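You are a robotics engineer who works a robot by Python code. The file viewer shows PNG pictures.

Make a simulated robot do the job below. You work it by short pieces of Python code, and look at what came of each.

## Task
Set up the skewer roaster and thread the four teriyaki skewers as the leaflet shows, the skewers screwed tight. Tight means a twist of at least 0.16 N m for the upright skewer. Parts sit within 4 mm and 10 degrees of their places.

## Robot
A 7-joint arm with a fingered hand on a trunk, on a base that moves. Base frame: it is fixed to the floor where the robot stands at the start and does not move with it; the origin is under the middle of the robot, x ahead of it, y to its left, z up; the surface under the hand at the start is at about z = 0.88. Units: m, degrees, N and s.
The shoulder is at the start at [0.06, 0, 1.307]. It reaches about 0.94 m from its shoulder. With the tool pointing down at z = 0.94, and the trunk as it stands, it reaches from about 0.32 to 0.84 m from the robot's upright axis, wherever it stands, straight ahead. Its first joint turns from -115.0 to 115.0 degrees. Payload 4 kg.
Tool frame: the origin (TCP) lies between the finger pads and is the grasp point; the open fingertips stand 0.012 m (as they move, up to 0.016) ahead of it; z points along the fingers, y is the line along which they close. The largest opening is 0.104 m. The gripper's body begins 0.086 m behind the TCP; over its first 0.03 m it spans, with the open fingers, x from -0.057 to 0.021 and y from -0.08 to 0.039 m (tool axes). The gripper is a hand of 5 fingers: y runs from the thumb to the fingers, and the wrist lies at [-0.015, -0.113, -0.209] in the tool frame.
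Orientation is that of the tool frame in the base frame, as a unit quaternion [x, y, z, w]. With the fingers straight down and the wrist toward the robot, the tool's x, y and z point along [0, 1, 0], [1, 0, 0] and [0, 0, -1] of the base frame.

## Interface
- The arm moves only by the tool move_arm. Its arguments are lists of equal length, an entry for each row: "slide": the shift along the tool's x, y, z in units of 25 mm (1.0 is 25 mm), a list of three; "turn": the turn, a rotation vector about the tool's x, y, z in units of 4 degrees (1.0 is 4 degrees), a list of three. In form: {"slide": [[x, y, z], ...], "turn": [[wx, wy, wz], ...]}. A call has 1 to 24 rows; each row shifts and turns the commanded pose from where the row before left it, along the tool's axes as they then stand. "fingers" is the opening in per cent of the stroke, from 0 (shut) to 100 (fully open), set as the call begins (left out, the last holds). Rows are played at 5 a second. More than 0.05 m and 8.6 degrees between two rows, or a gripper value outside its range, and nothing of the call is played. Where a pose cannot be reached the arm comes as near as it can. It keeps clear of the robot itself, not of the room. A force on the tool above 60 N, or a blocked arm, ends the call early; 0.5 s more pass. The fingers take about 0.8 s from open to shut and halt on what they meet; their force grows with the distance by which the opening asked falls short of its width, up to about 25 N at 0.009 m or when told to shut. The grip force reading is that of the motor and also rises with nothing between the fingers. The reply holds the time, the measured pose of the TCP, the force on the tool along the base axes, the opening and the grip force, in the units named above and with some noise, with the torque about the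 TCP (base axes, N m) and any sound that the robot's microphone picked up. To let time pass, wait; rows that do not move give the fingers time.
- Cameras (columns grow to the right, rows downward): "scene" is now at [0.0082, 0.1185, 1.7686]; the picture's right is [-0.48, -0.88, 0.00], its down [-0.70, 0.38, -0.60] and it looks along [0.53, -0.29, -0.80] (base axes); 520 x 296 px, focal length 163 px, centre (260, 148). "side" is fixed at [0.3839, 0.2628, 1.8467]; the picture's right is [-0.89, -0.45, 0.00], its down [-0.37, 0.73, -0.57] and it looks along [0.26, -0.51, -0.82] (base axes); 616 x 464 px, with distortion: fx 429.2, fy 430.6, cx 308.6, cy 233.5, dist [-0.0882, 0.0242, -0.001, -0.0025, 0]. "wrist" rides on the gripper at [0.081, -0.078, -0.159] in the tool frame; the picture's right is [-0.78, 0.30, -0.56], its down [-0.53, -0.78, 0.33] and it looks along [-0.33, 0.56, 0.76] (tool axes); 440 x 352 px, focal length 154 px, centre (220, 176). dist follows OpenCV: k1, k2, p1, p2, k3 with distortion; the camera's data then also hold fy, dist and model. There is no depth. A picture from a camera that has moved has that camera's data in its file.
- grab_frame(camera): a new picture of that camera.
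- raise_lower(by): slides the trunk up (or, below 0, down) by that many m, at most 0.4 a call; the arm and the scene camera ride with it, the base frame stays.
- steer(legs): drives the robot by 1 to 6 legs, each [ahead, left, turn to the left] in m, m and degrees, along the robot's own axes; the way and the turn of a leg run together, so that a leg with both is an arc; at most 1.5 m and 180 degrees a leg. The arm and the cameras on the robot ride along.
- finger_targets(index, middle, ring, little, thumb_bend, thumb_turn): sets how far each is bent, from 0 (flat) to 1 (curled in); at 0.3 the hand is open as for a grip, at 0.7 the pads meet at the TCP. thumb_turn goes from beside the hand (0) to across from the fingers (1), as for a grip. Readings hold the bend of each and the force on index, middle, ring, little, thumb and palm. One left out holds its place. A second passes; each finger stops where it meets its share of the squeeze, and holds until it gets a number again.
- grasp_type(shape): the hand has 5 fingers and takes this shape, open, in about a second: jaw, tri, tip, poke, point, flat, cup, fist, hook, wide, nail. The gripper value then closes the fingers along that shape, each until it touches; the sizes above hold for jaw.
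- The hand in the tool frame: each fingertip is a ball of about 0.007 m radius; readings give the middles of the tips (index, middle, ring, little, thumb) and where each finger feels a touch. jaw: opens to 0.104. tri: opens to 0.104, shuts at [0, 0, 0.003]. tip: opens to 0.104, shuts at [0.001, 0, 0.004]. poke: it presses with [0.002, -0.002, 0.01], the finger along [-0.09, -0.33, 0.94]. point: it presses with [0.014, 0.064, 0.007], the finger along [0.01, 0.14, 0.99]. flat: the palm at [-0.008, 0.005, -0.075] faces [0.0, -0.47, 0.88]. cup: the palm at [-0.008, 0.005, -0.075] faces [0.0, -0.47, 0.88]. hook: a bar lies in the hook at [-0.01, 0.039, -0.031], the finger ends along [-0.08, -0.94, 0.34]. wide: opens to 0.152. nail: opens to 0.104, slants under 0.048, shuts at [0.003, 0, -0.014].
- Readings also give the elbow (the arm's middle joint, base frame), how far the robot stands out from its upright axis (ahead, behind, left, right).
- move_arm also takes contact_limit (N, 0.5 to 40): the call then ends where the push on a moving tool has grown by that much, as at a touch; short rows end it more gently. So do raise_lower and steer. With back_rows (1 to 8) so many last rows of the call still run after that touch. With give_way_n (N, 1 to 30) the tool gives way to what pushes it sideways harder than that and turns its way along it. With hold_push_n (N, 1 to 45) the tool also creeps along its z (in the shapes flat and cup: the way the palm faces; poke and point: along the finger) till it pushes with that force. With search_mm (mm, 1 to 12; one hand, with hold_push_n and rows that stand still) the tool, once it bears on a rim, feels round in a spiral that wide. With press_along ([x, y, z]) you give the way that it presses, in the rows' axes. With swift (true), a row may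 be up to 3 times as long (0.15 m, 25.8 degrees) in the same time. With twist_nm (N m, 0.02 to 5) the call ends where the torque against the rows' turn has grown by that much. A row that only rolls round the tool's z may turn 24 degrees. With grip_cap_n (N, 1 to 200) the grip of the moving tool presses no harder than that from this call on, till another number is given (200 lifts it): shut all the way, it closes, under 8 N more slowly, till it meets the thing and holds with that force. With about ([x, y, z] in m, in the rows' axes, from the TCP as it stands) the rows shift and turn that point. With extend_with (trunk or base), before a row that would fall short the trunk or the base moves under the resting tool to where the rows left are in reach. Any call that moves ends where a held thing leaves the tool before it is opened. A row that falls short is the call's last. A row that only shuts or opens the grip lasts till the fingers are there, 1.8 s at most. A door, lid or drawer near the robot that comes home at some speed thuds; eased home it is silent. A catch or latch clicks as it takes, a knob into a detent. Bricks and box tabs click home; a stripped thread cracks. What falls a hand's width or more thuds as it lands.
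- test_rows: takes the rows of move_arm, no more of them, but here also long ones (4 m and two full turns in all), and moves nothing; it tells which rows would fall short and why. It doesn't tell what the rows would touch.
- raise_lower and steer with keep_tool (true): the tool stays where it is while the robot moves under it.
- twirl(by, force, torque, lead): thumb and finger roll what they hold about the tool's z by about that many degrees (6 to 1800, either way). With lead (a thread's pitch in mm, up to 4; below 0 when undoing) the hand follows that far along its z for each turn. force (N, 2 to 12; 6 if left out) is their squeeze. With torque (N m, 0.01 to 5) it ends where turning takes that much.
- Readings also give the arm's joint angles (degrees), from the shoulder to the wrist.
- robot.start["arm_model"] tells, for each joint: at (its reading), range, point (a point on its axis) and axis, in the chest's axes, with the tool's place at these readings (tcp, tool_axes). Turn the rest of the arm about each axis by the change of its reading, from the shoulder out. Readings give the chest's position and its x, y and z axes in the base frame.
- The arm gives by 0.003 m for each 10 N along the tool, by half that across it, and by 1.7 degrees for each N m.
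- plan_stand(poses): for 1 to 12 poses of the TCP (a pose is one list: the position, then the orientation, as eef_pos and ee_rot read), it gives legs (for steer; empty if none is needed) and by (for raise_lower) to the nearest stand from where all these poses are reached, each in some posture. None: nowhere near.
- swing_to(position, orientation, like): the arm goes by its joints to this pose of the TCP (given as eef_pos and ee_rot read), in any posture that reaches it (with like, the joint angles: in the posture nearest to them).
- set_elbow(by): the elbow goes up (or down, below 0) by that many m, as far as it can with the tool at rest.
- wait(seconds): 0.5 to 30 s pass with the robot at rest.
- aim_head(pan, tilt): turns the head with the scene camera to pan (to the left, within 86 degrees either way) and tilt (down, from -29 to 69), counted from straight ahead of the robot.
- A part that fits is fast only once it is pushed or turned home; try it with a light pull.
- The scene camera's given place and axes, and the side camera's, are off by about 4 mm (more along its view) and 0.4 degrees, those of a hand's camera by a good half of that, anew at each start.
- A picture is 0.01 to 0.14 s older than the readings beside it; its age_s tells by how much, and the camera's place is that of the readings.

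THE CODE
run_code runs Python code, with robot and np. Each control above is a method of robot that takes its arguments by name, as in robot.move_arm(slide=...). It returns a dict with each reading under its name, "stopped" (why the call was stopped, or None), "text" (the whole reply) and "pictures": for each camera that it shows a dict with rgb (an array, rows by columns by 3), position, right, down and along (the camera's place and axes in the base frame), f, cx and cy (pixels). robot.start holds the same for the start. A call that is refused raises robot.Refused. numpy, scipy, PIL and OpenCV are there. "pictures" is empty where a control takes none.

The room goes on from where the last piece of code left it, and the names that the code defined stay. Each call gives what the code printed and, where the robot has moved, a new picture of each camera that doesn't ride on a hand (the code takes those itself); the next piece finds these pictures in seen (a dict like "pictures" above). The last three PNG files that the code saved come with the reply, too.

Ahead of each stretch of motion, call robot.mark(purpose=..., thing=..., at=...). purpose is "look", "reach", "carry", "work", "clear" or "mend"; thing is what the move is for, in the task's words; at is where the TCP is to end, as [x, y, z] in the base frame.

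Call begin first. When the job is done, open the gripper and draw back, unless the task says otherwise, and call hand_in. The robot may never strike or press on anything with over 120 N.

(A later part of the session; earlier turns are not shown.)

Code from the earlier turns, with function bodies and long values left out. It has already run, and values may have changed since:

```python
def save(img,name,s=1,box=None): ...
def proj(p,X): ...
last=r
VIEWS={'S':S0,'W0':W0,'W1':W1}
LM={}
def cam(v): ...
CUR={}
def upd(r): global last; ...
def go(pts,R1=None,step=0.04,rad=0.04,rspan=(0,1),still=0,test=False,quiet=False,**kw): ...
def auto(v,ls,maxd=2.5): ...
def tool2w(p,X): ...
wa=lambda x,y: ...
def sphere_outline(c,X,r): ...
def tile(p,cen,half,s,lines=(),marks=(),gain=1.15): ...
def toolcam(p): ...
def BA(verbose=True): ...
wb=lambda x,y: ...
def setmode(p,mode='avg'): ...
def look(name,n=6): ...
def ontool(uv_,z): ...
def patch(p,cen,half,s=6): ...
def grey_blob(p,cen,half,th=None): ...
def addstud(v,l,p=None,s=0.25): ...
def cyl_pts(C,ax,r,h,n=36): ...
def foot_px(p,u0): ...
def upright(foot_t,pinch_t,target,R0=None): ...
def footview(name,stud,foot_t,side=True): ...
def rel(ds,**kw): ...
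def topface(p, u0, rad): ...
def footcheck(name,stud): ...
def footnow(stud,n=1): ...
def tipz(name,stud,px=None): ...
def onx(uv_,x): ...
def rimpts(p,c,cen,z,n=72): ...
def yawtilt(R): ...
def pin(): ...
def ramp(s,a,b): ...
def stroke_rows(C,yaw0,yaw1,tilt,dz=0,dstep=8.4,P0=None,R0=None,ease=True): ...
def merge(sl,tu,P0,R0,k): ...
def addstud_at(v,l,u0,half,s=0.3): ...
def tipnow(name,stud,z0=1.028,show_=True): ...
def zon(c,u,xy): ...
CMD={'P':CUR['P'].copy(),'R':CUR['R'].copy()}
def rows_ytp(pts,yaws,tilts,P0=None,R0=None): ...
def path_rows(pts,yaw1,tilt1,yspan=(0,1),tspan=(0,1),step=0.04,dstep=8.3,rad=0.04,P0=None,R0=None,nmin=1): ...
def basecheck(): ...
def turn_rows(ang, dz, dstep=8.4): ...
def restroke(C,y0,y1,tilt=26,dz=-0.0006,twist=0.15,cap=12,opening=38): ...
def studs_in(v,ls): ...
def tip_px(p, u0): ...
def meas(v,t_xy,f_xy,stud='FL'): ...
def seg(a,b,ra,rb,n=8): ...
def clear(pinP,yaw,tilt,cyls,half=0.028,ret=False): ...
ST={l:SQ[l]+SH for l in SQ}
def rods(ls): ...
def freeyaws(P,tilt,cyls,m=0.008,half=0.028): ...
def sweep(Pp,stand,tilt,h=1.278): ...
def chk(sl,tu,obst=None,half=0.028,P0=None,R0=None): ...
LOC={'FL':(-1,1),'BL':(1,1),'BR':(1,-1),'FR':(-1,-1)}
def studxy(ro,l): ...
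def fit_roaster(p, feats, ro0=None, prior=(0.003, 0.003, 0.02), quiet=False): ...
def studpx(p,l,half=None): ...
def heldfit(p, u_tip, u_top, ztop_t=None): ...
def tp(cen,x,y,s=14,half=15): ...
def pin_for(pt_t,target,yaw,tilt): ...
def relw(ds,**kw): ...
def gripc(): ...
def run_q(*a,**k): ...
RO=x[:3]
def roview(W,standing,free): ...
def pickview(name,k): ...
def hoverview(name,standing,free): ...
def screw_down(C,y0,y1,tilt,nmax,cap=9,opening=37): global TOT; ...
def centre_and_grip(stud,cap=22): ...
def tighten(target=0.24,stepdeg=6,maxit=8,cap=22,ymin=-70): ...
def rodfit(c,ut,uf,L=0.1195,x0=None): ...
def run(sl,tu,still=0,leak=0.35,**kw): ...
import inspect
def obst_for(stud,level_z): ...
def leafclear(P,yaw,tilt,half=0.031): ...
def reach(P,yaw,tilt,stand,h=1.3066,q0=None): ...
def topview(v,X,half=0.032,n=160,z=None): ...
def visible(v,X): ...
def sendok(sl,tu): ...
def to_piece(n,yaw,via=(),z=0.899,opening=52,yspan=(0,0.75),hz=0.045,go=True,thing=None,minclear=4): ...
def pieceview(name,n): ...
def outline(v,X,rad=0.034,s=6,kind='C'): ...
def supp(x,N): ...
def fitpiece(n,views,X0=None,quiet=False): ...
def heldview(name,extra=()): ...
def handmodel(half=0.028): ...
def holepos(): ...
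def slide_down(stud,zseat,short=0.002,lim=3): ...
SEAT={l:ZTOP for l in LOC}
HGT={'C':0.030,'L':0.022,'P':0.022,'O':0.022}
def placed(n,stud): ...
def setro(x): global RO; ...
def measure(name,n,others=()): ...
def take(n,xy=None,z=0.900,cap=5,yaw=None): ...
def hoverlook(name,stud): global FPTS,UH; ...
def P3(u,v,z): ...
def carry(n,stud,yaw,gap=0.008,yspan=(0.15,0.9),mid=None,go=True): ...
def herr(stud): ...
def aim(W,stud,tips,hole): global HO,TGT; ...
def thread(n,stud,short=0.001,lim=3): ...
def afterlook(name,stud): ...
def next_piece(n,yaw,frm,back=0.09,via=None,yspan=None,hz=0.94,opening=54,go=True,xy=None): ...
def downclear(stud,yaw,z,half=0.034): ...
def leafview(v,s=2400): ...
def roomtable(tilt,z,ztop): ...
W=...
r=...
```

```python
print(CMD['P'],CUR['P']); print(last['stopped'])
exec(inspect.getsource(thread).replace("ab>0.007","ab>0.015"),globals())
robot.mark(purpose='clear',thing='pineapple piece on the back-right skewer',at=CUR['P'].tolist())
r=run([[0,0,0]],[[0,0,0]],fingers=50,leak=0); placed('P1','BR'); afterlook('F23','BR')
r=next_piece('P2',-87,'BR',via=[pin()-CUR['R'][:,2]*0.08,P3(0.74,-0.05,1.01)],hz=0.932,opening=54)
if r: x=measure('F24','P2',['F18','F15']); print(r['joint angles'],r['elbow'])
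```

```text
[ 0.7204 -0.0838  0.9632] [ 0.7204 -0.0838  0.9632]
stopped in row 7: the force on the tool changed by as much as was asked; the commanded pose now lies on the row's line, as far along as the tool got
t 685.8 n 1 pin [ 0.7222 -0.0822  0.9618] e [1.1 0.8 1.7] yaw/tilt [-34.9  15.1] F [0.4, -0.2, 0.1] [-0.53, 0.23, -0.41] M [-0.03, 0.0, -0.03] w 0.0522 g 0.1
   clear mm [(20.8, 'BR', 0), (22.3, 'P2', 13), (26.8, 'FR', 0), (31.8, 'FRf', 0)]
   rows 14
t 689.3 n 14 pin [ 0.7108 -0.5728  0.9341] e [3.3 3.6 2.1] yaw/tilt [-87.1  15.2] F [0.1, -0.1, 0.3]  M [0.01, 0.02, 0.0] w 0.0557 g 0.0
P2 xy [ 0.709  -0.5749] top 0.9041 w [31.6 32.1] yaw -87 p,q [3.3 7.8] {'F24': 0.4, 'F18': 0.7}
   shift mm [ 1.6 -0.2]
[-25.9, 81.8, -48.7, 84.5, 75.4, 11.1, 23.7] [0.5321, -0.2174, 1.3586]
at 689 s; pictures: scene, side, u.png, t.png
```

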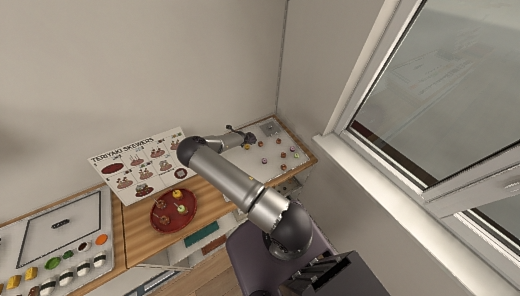

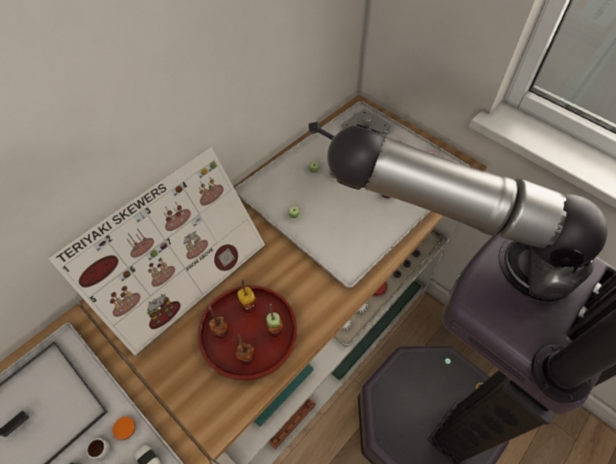

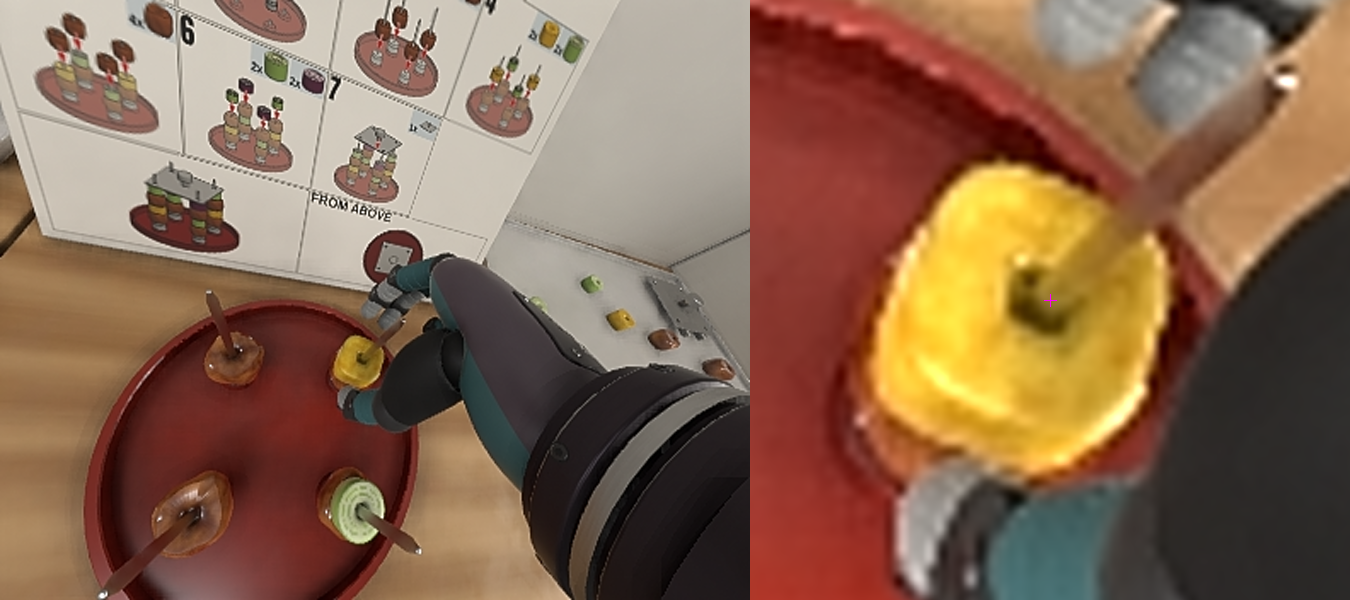

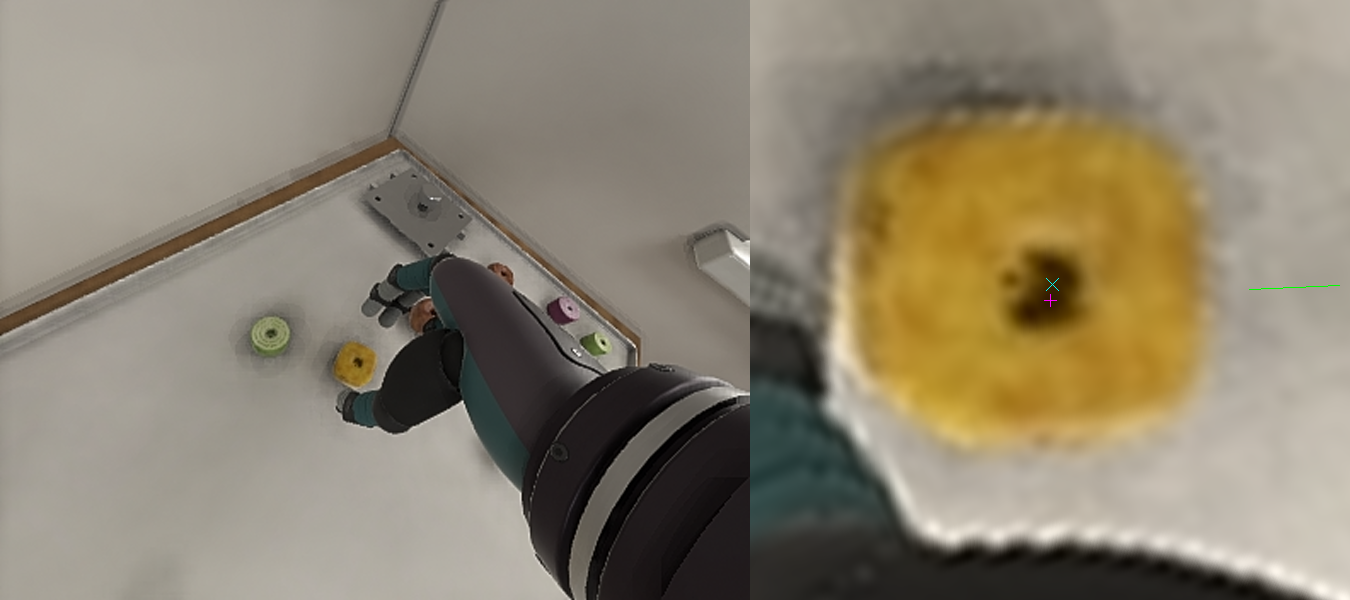

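```python
r=take('P2',(0.7089,-0.5746),z=0.8955)
if r:
    r=carry('P2','FL',-72,mid=P3(0.70,0.0,1.065))
    if r: W=hoverlook('F25','FL'); print(r['joint angles'],r['elbow'])
```

```text
clear mm [(15.1, 'C4', 3), (52.5, 'L3', 2), (85.7, 'O1', 3), (106.0, 'plate', 3)]
t 690.5 n 4 pin [ 0.7084 -0.5796  0.8972] e [ 2.  -0.3  1.7] yaw/tilt [-87.2  15.2] F [0.0, 0.1, 0.2]  M [0.0, 0.0, -0.03] w 0.0557 g 0.0
   off h,y,z 0.8 -3.2 -1.7
t 692.6 n 1 pin [ 0.7089 -0.5787  0.8968] e [2.5 0.6 1.3] yaw/tilt [-87.2  15.2] F [-0.5, -0.3, 0.2] [0.09, -0.15, 0.31] M [0.0, 0.0, -0.04] w 0.0264 g 3.6
    ff [2.3, 2.6, 0.0, 0.0, 4.6, 0.0] touch [[0.0068, 0.015, 0.0038], [-0.0055, 0.0147, 0.0049], [0.0006, -0.0172, 0.0036]] tips [0.0091, 0.0202, 0.0036] [-0.0002, -0.0235, 0.0036]
   clear mm [(5.5, 'FL', 15), (20.1, 'C4', 0), (24.8, 'FR', 13), (37.8, 'L3', 0)]
   rows 16
t 697.0 n 16 pin [0.6568 0.0283 1.0474] e [-0.6 -0.5  0.6] yaw/tilt [-72.1  14.9] F [0.5, 0.2, -0.8]  M [0.0, -0.02, 0.04] w 0.0264 g 5.5
    ff [2.9, 3.0, 0.1, 0.0, 5.6, 0.1] touch [[0.0066, 0.0146, 0.0042], [-0.0058, 0.0149, 0.0038], [0.0023, -0.0176, 0.0026]] tips [0.0091, 0.0202, 0.0036] [0.0008, -0.0225, 0.0029]
['BL', 'BR', 'FR']
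[-103.6, 88.3, -78.3, 82.0, 49.0, 60.9, 95.1] [0.216, 0.0881, 1.3183]
at 697 s; pictures: scene, side, t.png
```

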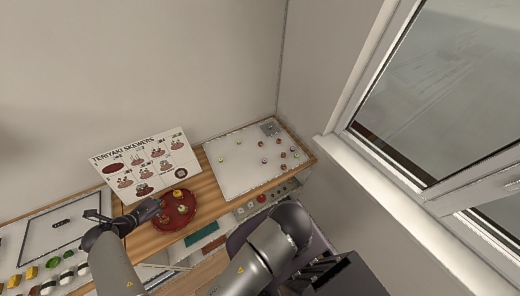

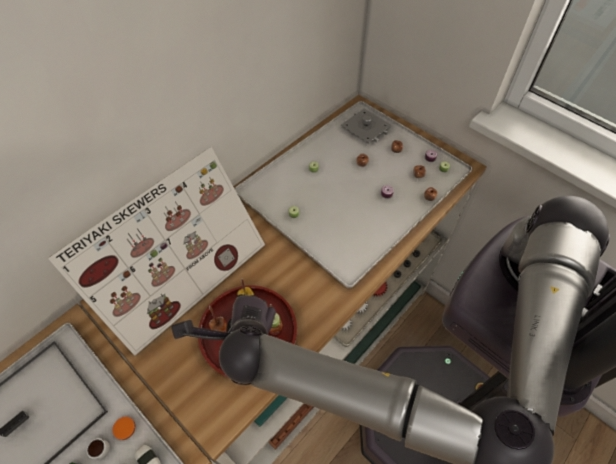

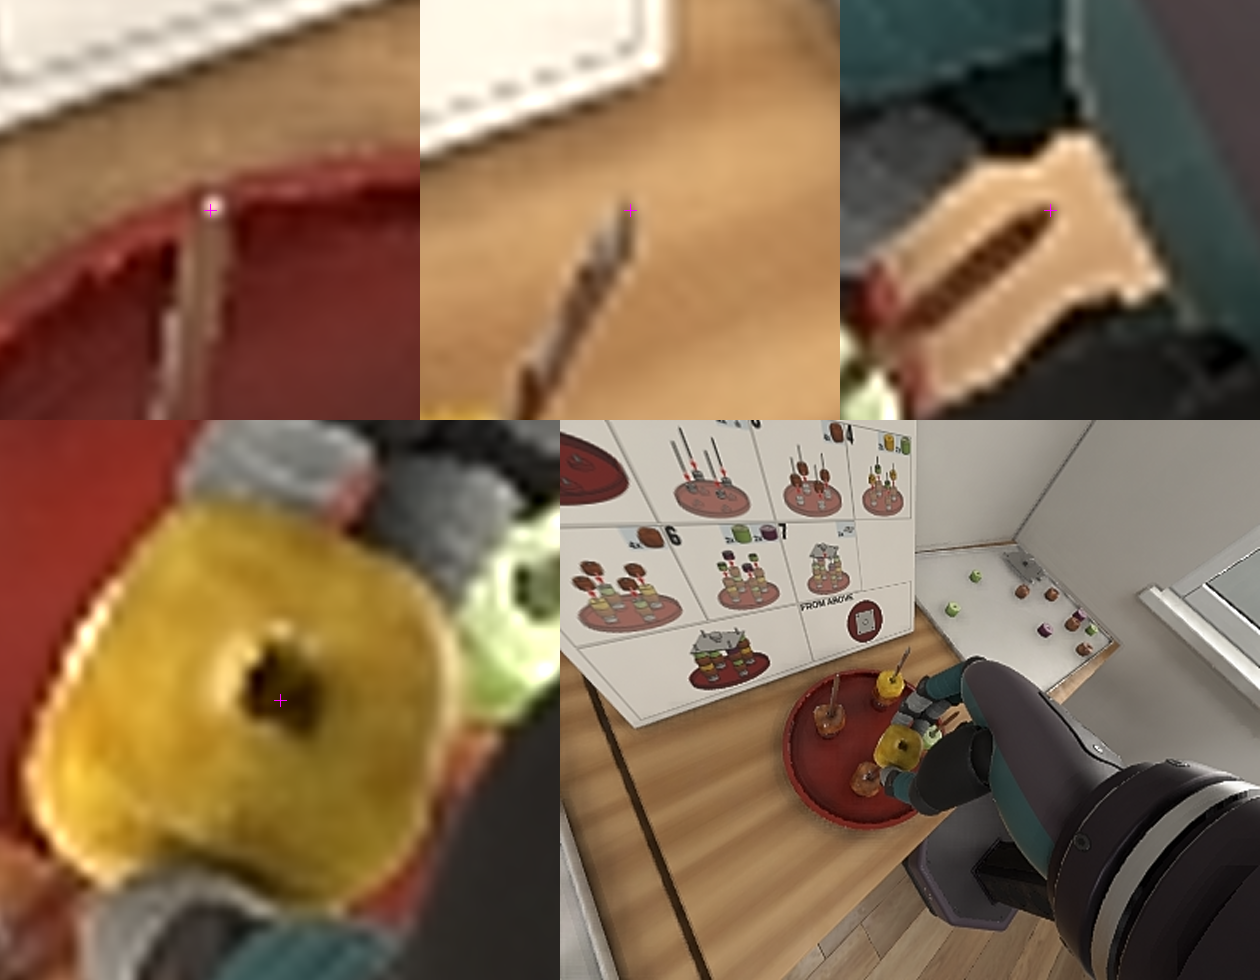

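```python
aim(W,'FL',{'BL':(211,207),'BR':(207,210),'FR':(211,210)},(281,270))
sl=[(CMD['R'].T@np.array([0,0,-0.024])/0.025).tolist()]*4
t=robot.test_rows(slide=sl,turn=[[0,0,0]]*4); print(t['text'][:400])
if 'every row is in reach' in t['text']:
    r=thread('P2','FL'); afterlook('F26','FL'); print(last['joint angles'],last['elbow'])
```

```text
roaster [ 0.6875 -0.0254 -0.2856 -0.    ] deg -16.37 res [-0.2  0.3  0.5 -0.2 -0.3 -0.2  0.  -0.  -0.  -0. ]
target-map mm [ 0.1 -0.1] hole h,y [ 0.2 -0.9] err [0.3 1.1]
every row is in reach
fingertips at the last pose, as now bent (base frame): [[0.674, 0.013, 0.954], [0.658, 0.009, 0.949], [0.618, 0.021, 1.01], [0.605, 0.018, 1.012], [0.653, 0.051, 0.952]]
t 698.0 n 1 pin [0.659  0.0285 1.0444] e [ 1.3 -1.4  2.2] yaw/tilt [-72.1  14.9] F [-1.0, 0.3, 0.3]  M [0.03, 0.01, 0.02] w 0.0264 g 5.1
    ff [3.0, 3.0, 0.0, 0.1, 5.7, 0.0] touch [[0.0071, 0.0149, 0.0039], [-0.0057, 0.0155, 0.0042], [0.0018, -0.0177, 0.0034]] tips [0.0091, 0.0202, 0.0036] [0.0008, -0.0225, 0.0029]
   err mm [-1.9  0.9]
t 698.6 n 1 pin [0.6573 0.0299 1.0446] e [ 1.5 -0.9  2.4] yaw/tilt [-72.1  14.9] F [-0.7, 0.1, -0.8]  M [-0.02, 0.01, 0.0] w 0.0264 g 5.1
    ff [3.0, 3.0, 0.1, 0.1, 5.7, 0.0] touch [[0.0071, 0.015, 0.0038], [-0.0054, 0.0156, 0.0043], [0.0014, -0.0178, 0.0034]] tips [0.0091, 0.0202, 0.0036] [0.0008, -0.0225, 0.0029]
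   err mm [-0.2 -0.5]
t 702.9 n 7 pin [0.6572 0.0311 0.9518] e [1.6 0.7 1.4] yaw/tilt [-72.   14.9] F [-0.2, -1.1, 0.5]  M [-0.01, 0.0, 0.0] w 0.0268 g 5.1
    ff [3.1, 3.6, 0.0, 0.0, 5.4, 0.1] touch [[0.0067, 0.0153, 0.0034], [-0.0061, 0.0152, 0.0042], [0.0026, -0.017, 0.0031]] tips [0.0091, 0.0202, 0.0036] [0.0001, -0.0223, 0.0028]
   err mm [-0.1 -1.7] above seat -0.0
t 704.5 n 1 pin [0.6574 0.0309 0.9518] e [1.8 0.5 1.4] yaw/tilt [-72.1  14.9] F [-0.7, -0.1, -0.6] [-0.07, 0.14, -0.09] M [0.02, 0.04, 0.0] w 0.0522 g 0.0
[-101.6, 95.6, -72.3, 77.2, 51.2, 56.0, 101.2] [0.2246, 0.0837, 1.26]
at 705 s; pictures: scene, side, u.png
```

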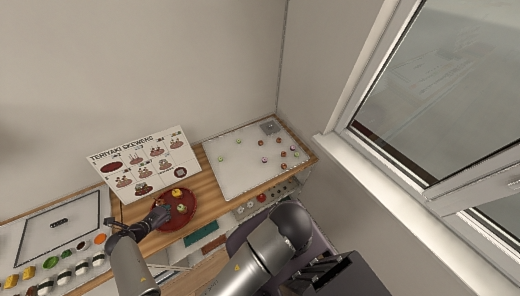

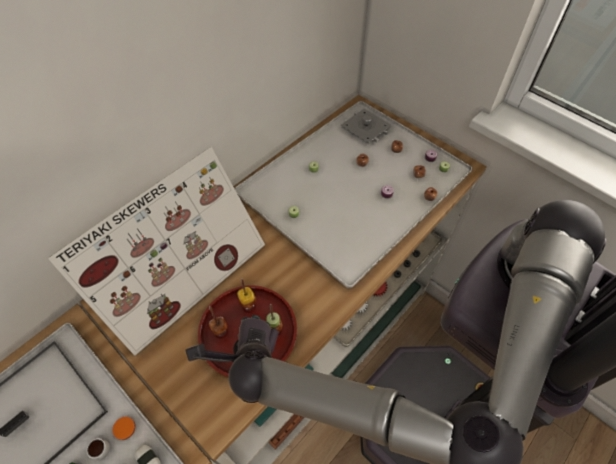

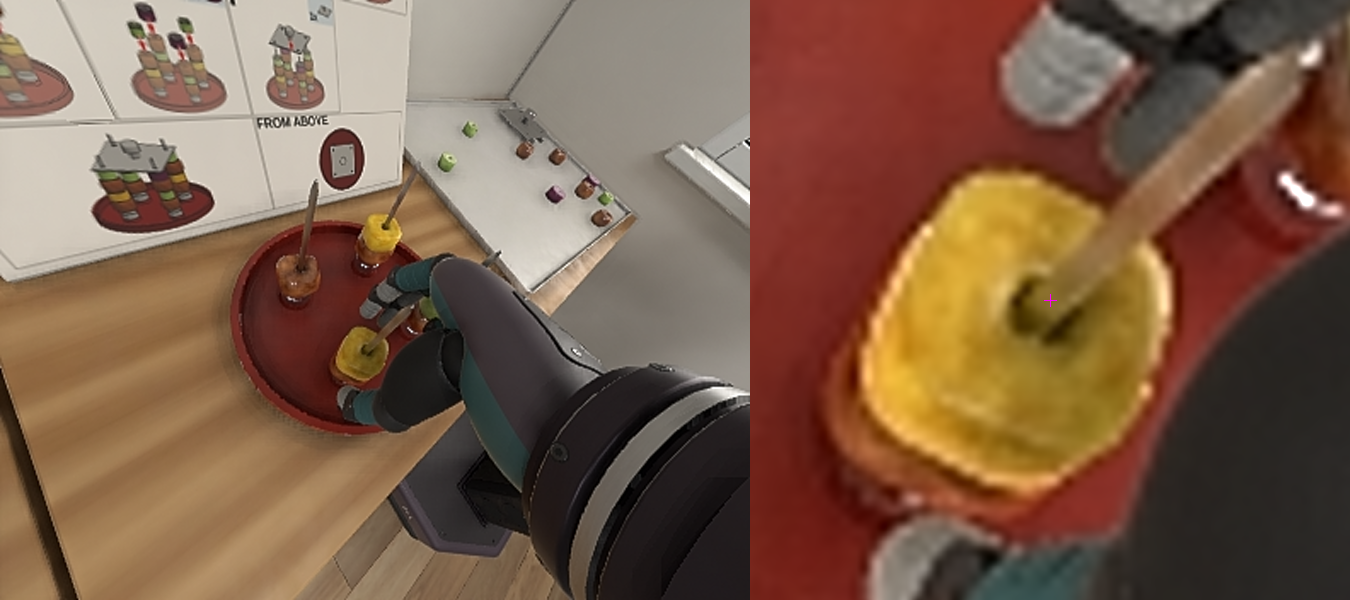

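```python
r=next_piece('L2',-20,'FL',hz=0.932,opening=50,via=[pin()-CUR['R'][:,2]*0.12,P3(0.70,0.0,1.068)])
if r: x=measure('F27','L2',['F21']); print(r['joint angles'],r['elbow'])
```

```text
clear mm [(12.9, 'FL', 0), (19.9, 'FRf', 0), (21.0, 'FR', 2), (23.7, 'L2', 13)]
   rows 14
t 709.6 n 14 pin [ 0.7565 -0.3825  0.9324] e [1.8 1.8 0.4] yaw/tilt [-20.3  15.1] F [0.0, -0.2, 0.1]  M [-0.01, 0.03, 0.03] w 0.0522 g 0.1
L2 xy [ 0.7533 -0.3834] top 0.9066 w [30.  30.2] yaw -27 p,q [2.  7.5] {'F27': 0.4, 'F21': 0.5}
   shift mm [0.2 0.3]
[-10.2, 66.3, -14.2, 90.6, -47.7, -24.4, 68.1] [0.5044, -0.3048, 1.449]
at 710 s; pictures: scene, side, t.png
```

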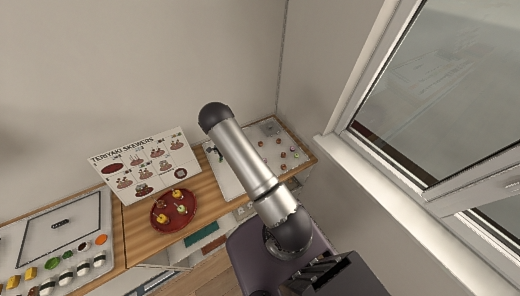

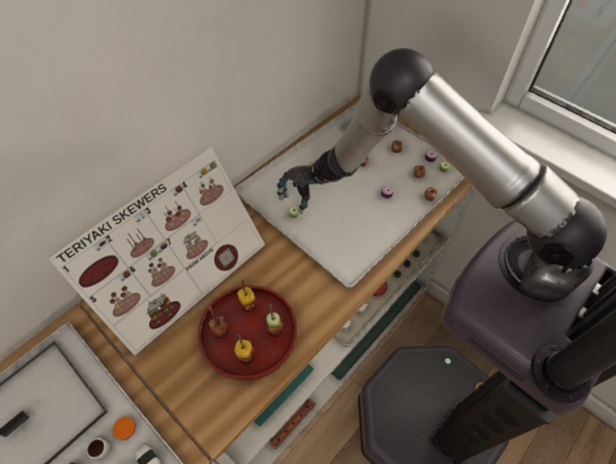

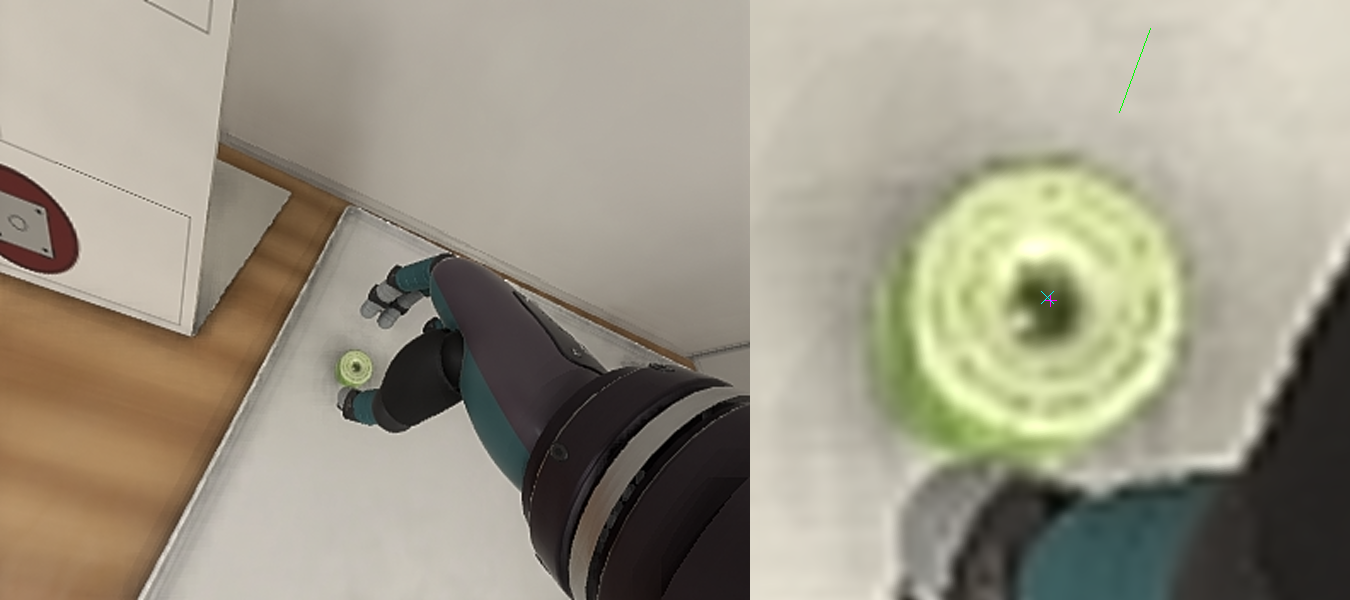

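```python
r=take('L2',(0.7531,-0.3835),z=0.8955)
if r:
    r=carry('L2','BL',32,mid=P3(0.745,0.01,1.07))
    if r: W=hoverlook('F28','BL'); print(r['joint angles'],r['elbow'])
```

```text
clear mm [(93.6, 'L3', 3), (108.5, 'leaflet', 0), (165.4, 'backwall', 0), (182.3, 'O1', 3)]
t 710.8 n 4 pin [ 0.7546 -0.3853  0.897 ] e [1.3 0.2 1.5] yaw/tilt [-20.3  15.1] F [0.2, -0.4, 0.6]  M [0.02, 0.02, -0.01] w 0.0522 g 0.1
   off h,y,z 1.2 -0.3 -1.5
t 712.5 n 1 pin [ 0.7546 -0.3854  0.897 ] e [1.3 0.1 1.5] yaw/tilt [-20.3  15.1] F [-0.5, 0.1, 1.2] [-0.18, -0.29, 0.18] M [-0.02, 0.0, 0.02] w 0.0195 g 2.8
    ff [3.6, 1.0, 0.0, 0.0, 5.0, 0.0] touch [[0.006, 0.0097, 0.0039], [-0.0056, 0.0097, 0.0048], [-0.0003, -0.0167, 0.003]] tips [0.0086, 0.0134, 0.0047] [-0.001, -0.0226, 0.0025]
   clear mm [(5.5, 'BL', 11), (22.5, 'BR', 9), (66.0, 'leaflet', 3), (69.7, 'FL', 11)]
   rows 12
t 715.5 n 12 pin [0.7456 0.0086 1.0472] e [0.9 2.5 0.2] yaw/tilt [31.9 14.8] F [0.5, 1.0, -0.3]  M [0.03, 0.0, -0.03] w 0.018 g 5.5
    ff [4.0, 1.7, 0.0, 0.1, 5.6, 0.0] touch [[0.0056, 0.0107, 0.0043], [-0.0055, 0.0112, 0.0041], [0.0002, -0.0159, 0.0026]] tips [0.0098, 0.0143, 0.0052] [0.0, -0.0227, 0.0034]
['FL', 'BR', 'FR']
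[-36.9, 54.5, -3.2, 83.6, -105.5, -23.7, 105.1] [0.4566, -0.1715, 1.507]
at 716 s; pictures: scene, side, t.png
```

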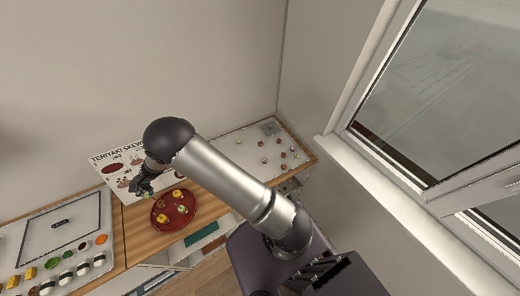

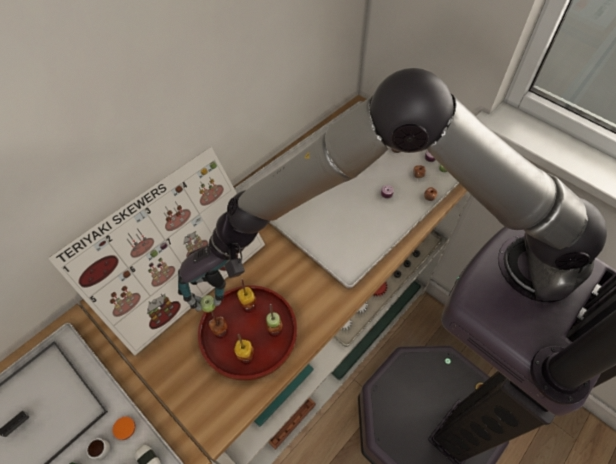

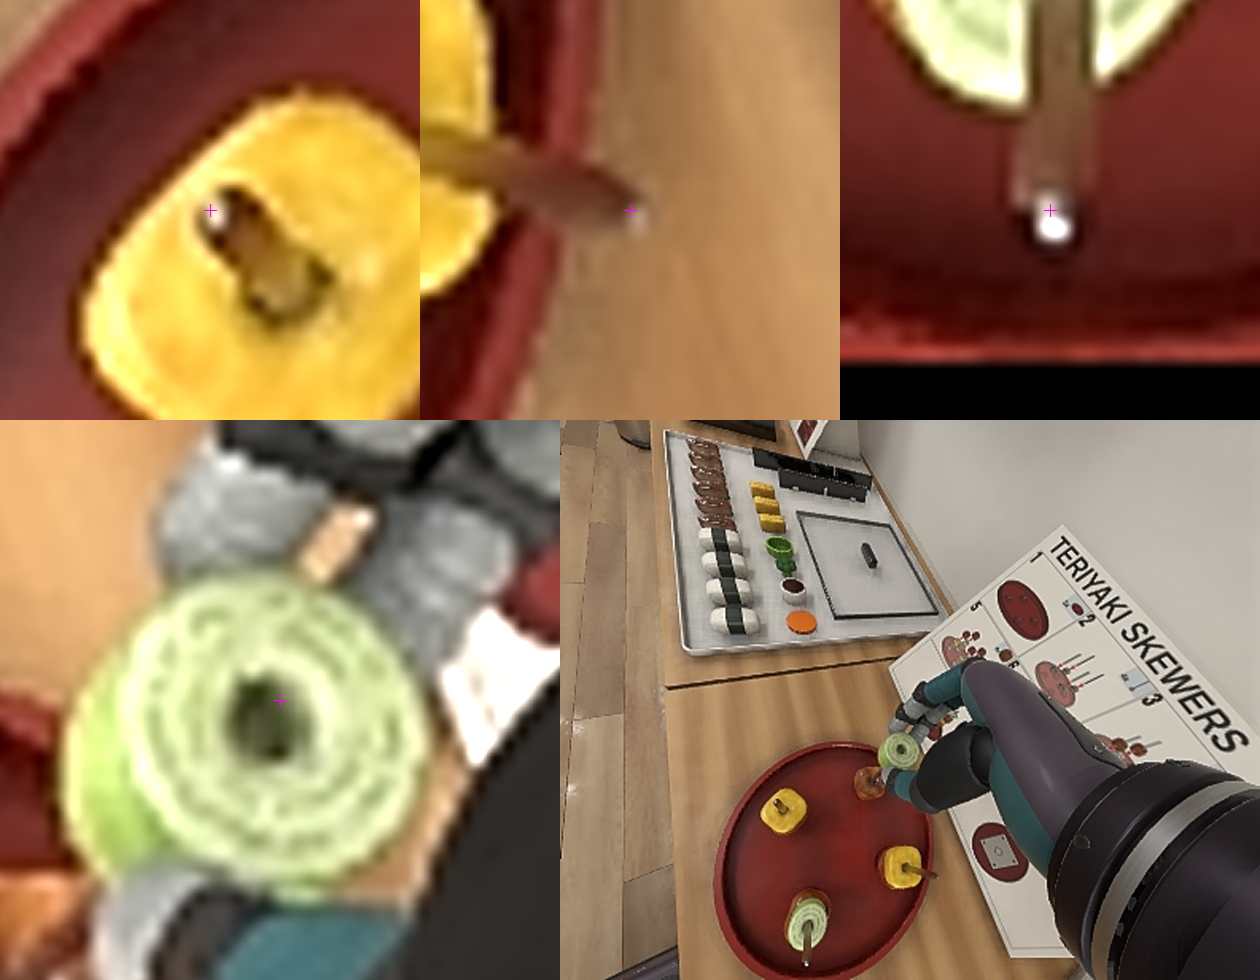

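```python
aim(W,'BL',{'FL':(218,212),'BR':(216,213),'FR':(214,224)},(270,303))
r=thread('L2','BL'); afterlook('F29','BL')
if r:
    for n in ('C4','C6','C7','C8','O1','O2','L3','L4'): fitpiece(n,['F15','F18','F21','F24','F2','F23'])
    TILT=12
    r=next_piece('C4',-60,'BL',hz=0.94,opening=54,go=False)
```

```text
roaster [ 0.6875 -0.0259 -0.286   0.0003] deg -16.38 res [-0.5  0.5  0.1  0.7  0.3 -0.8  0.  -0.1 -0.1  0.4]
target-map mm [ 0.1 -0.6] hole h,y [ 0.2 -4.1] err [ 1.3 -2.1]
t 716.2 n 1 pin [0.7471 0.0068 1.0452] e [1.1 2.7 2.4] yaw/tilt [31.9 14.8] F [0.1, 0.2, -0.1]  M [0.0, -0.01, 0.0] w 0.018 g 5.3
    ff [4.0, 1.6, 0.1, 0.0, 5.6, 0.1] touch [[0.0056, 0.0114, 0.004], [-0.006, 0.0116, 0.0042], [-0.0002, -0.0158, 0.0037]] tips [0.0098, 0.0143, 0.0052] [0.0, -0.0227, 0.0034]
   err mm [-0.2 -0.3]
t 720.6 n 7 pin [0.7476 0.0051 0.9559] e [1.8 1.3 5.3] yaw/tilt [32.1 14.8] F [-2.3, 2.2, -1.1]  M [-0.02, -0.03, 0.01] w 0.0167 g 4.8
    ff [5.7, 1.6, 0.0, 0.1, 5.8, 0.0] touch [[0.0071, 0.011, 0.0054], [-0.0048, 0.0111, 0.005], [0.0005, -0.0161, 0.0027]] tips [0.0093, 0.0144, 0.0053] [0.0, -0.0227, 0.0034]
    STOP stopped in row 7: the force on the tool changed by as much as was asked; the commanded pose now lies on the ro
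   err mm [-0.7  1.5] above seat 3.9
t 722.2 n 1 pin [0.7466 0.0033 0.9565] e [-1.  -1.8  0.6] yaw/tilt [32.1 14.8] F [0.5, -0.9, 0.1] [-0.24, 0.92, -0.54] M [0.0, 0.01, 0.01] w 0.0523 g 0.1
C4 xy [ 0.6599 -0.654 ] top 0.9105 w [36.2 35. ] yaw -12 p,q [2.2 3.2] {'F15': 1.1, 'F18': 0.7, 'F21': 2.8, 'F24': 4.3, 'F23': 1.0}
C6 xy [ 0.5831 -0.7616] top 0.9096 w [34.  33.5] yaw -75 p,q [3.1 4. ] {'F18': 0.7, 'F21': 1.0, 'F2': 0.7, 'F23': 0.7}
C7 xy [ 0.4872 -0.6879] top 0.9121 w [33. 32.] yaw -70 p,q [3.4 3.6] {'F18': 1.6, 'F2': 1.6}
C8 no view
O1 no view
O2 no view
L3 xy [ 0.7817 -0.5648] top 0.9024 w [30.4 30.6] yaw -65 p,q [2.  7.7] {'F18': 0.8, 'F21': 0.8, 'F24': 0.2, 'F23': 0.7}
L4 xy [ 0.4254 -0.7448] top 0.906 w [28.1 28.1] yaw -13 p,q [2.  7.5] {'F18': 1.3, 'F24': 1.0, 'F2': 0.6}
   clear mm [(18.9, 'BL', 0), (21.9, 'C4', 17), (27.2, 'BR', 0), (35.4, 'BRf', 0)]
   rows 18
NOT GOING
at 722 s; pictures: scene, side, u.png
```

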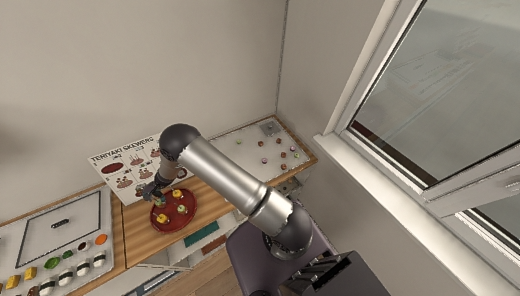

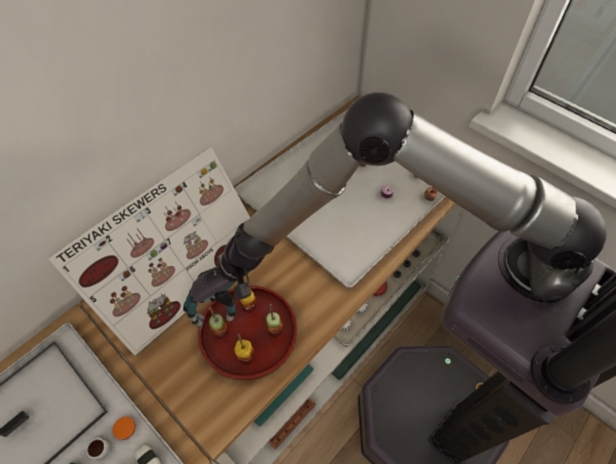

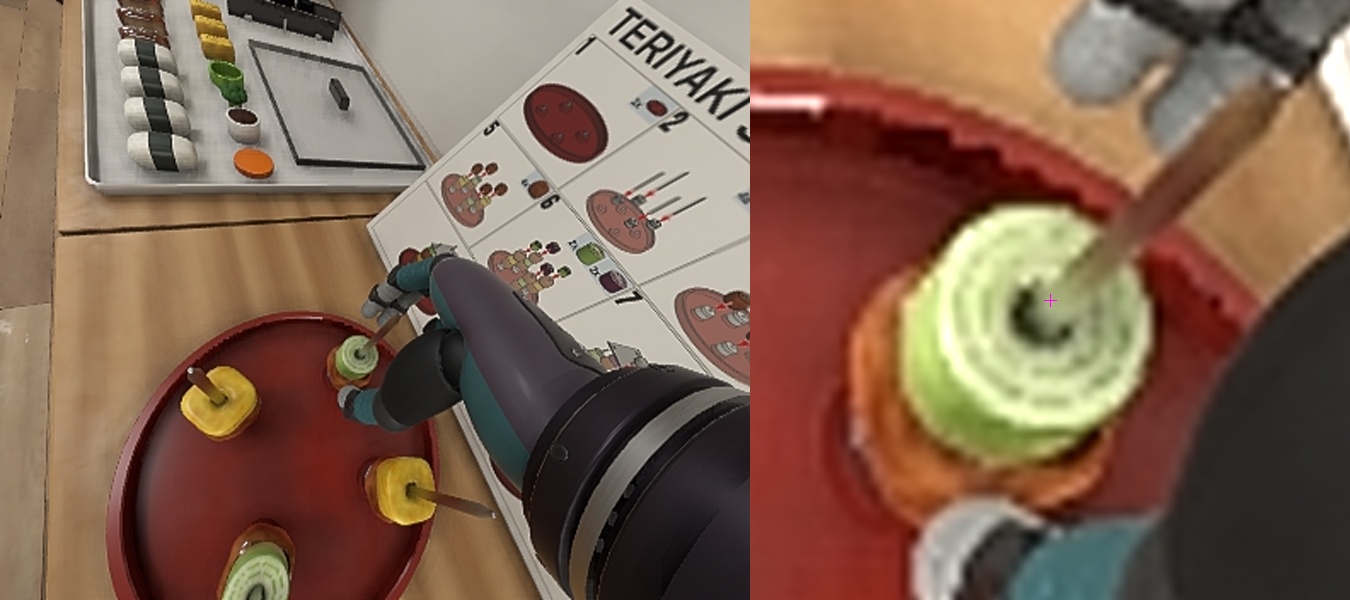

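```python
def stackview(v,l,zs,half=34,s=10):
    c=cam(v); m=proj(c,[np.r_[ST[l][:2],z] for z in zs]); return tile(VIEWS[v],m.mean(0),half,s,marks=m,gain=1.4)
save(np.hstack([stackview('F26','BR',[0.9075,0.9375,0.9595],half=24,s=14),stackview('F26','BL',[0.9075,0.9375],half=24,s=14)]),'u.png')
LM['C4'][:2]=(0.658,-0.654)
r=next_piece('C4',-60,'BL',hz=0.94,opening=54)
if r: x=measure('F30','C4',['F15','F18']); print(r['joint angles'],r['elbow'])
```

```text
clear mm [(18.9, 'BL', 0), (21.7, 'C4', 17), (27.2, 'BR', 0), (35.4, 'BRf', 0)]
   rows 18
t 726.4 n 18 pin [ 0.6572 -0.6588  0.9408] e [-1.7 -3.3  0.8] yaw/tilt [-60.1  12.1] F [-0.5, 0.4, 0.2]  M [-0.01, 0.04, -0.02] w 0.0557 g 0.0
C4 xy [ 0.6589 -0.6548] top 0.9088 w [34.4 34.9] yaw -6 p,q [2.7 4. ] {'F30': 1.0, 'F15': 1.2, 'F18': 0.9}
   shift mm [ 0.9 -0.8]
[10.1, 67.4, -20.1, 85.9, -42.5, -14.0, 79.5] [0.4691, -0.4153, 1.4401]
at 726 s; pictures: scene, side, u.png, t.png
```

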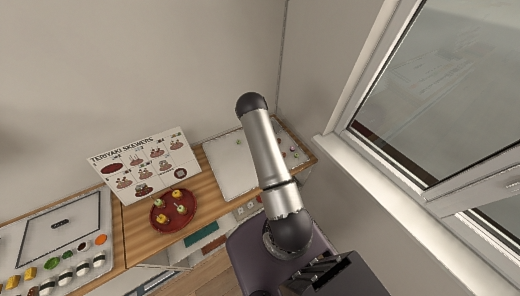

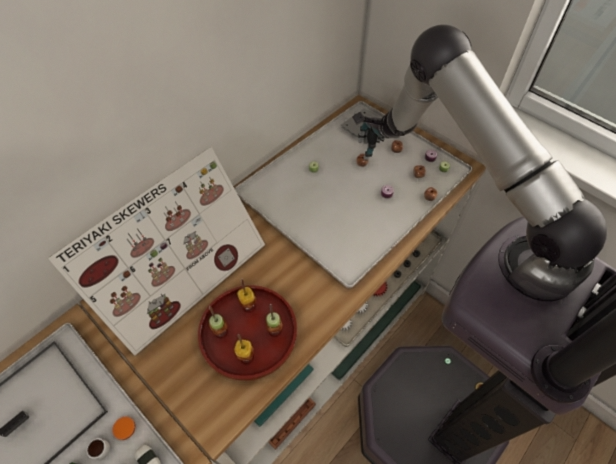

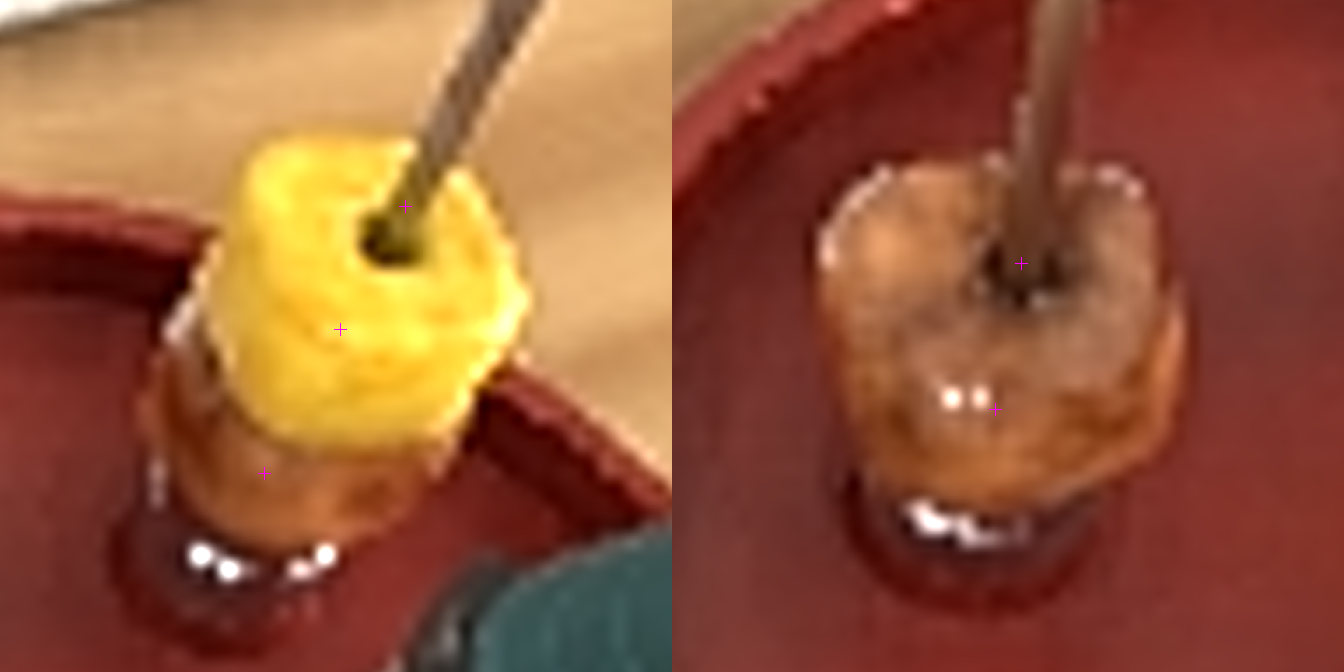

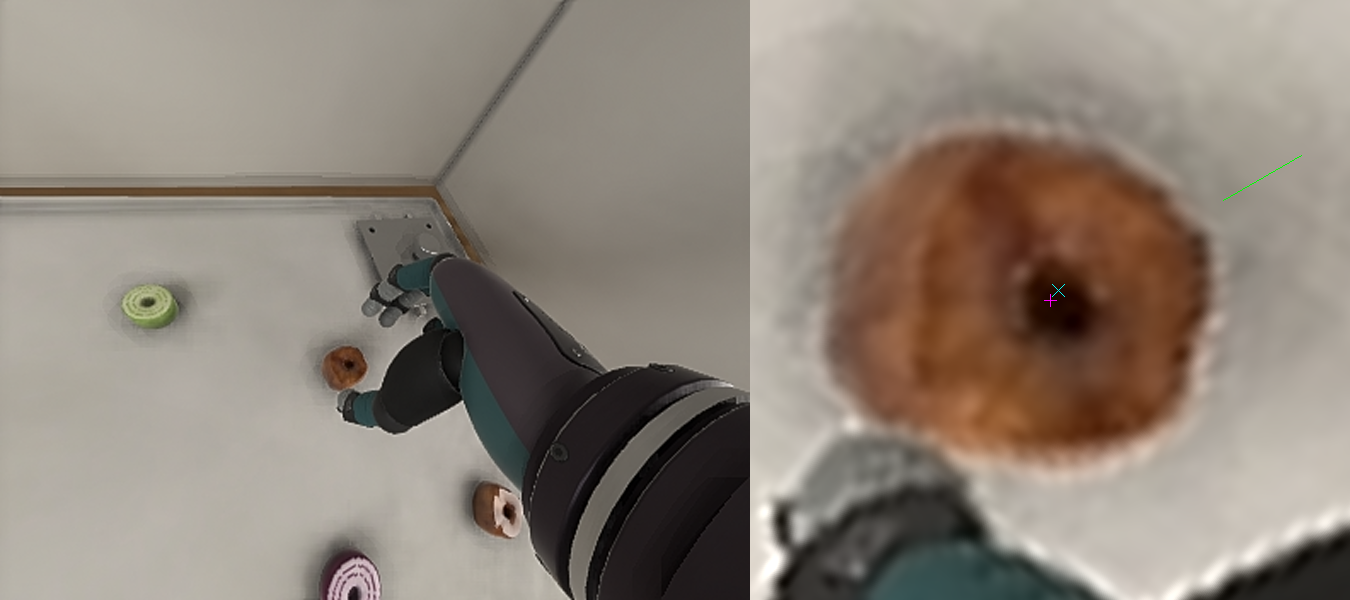

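```python
HGT.update(C=0.028,L=0.020,P=0.020,O=0.020)
for l in LOC: SEAT[l]=0.9555
setro(RO)
r=take('C4',(0.6584,-0.6546),z=0.8995)
if r:
    r=carry('C4','FR',-30,mid=P3(0.66,0.0,1.06))
    if r: W=hoverlook('F31','FR'); print(r['joint angles'],r['elbow'])
```

```text
clear mm [(42.5, 'plate', 3), (47.5, 'C6', 3), (78.5, 'O1', 3), (96.6, 'knob', 1)]
t 727.6 n 4 pin [ 0.6599 -0.6539  0.8988] e [-0.7 -0.4 -0.7] yaw/tilt [-60.  12.] F [-0.5, 0.3, -0.2]  M [0.02, -0.01, -0.01] w 0.0557 g 0.0
   off h,y,z -1.6 1.6 0.7
t 729.3 n 1 pin [ 0.6594 -0.6544  0.8986] e [-1.2 -0.9 -0.9] yaw/tilt [-60.  12.] F [0.2, 0.4, -0.3] [-0.05, 0.09, 0.26] M [-0.04, 0.0, -0.01] w 0.0285 g 4.7
    ff [2.5, 3.0, 0.1, 0.1, 5.1, 0.1] touch [[0.0049, 0.0157, 0.004], [-0.0086, 0.0161, 0.0042], [-0.0003, -0.019, 0.0029]] tips [0.0085, 0.0209, 0.0044] [-0.0003, -0.0242, 0.0034]
   clear mm [(5.5, 'FR', 15), (49.2, 'C6', 0), (55.1, 'plate', 0), (57.2, 'BR', 15)]
   rows 16
t 733.1 n 16 pin [ 0.6336 -0.0564  1.0528] e [0.5 0.4 4.2] yaw/tilt [-30.3  12.3] F [-0.3, 0.6, -0.5]  M [-0.04, 0.0, -0.02] w 0.027 g 5.1
    ff [2.5, 3.4, 0.0, 0.0, 5.7, 0.0] touch [[0.0044, 0.0157, 0.0037], [-0.0089, 0.0157, 0.0051], [-0.0017, -0.0192, 0.0037]] tips [0.0097, 0.02, 0.0046] [-0.0003, -0.0242, 0.0034]
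['FL', 'BL', 'BR']
[-87.1, 50.9, -43.8, 113.9, 5.1, 2.0, 74.0] [0.2831, -0.0124, 1.5262]
at 733 s; pictures: scene, side, t.png
```

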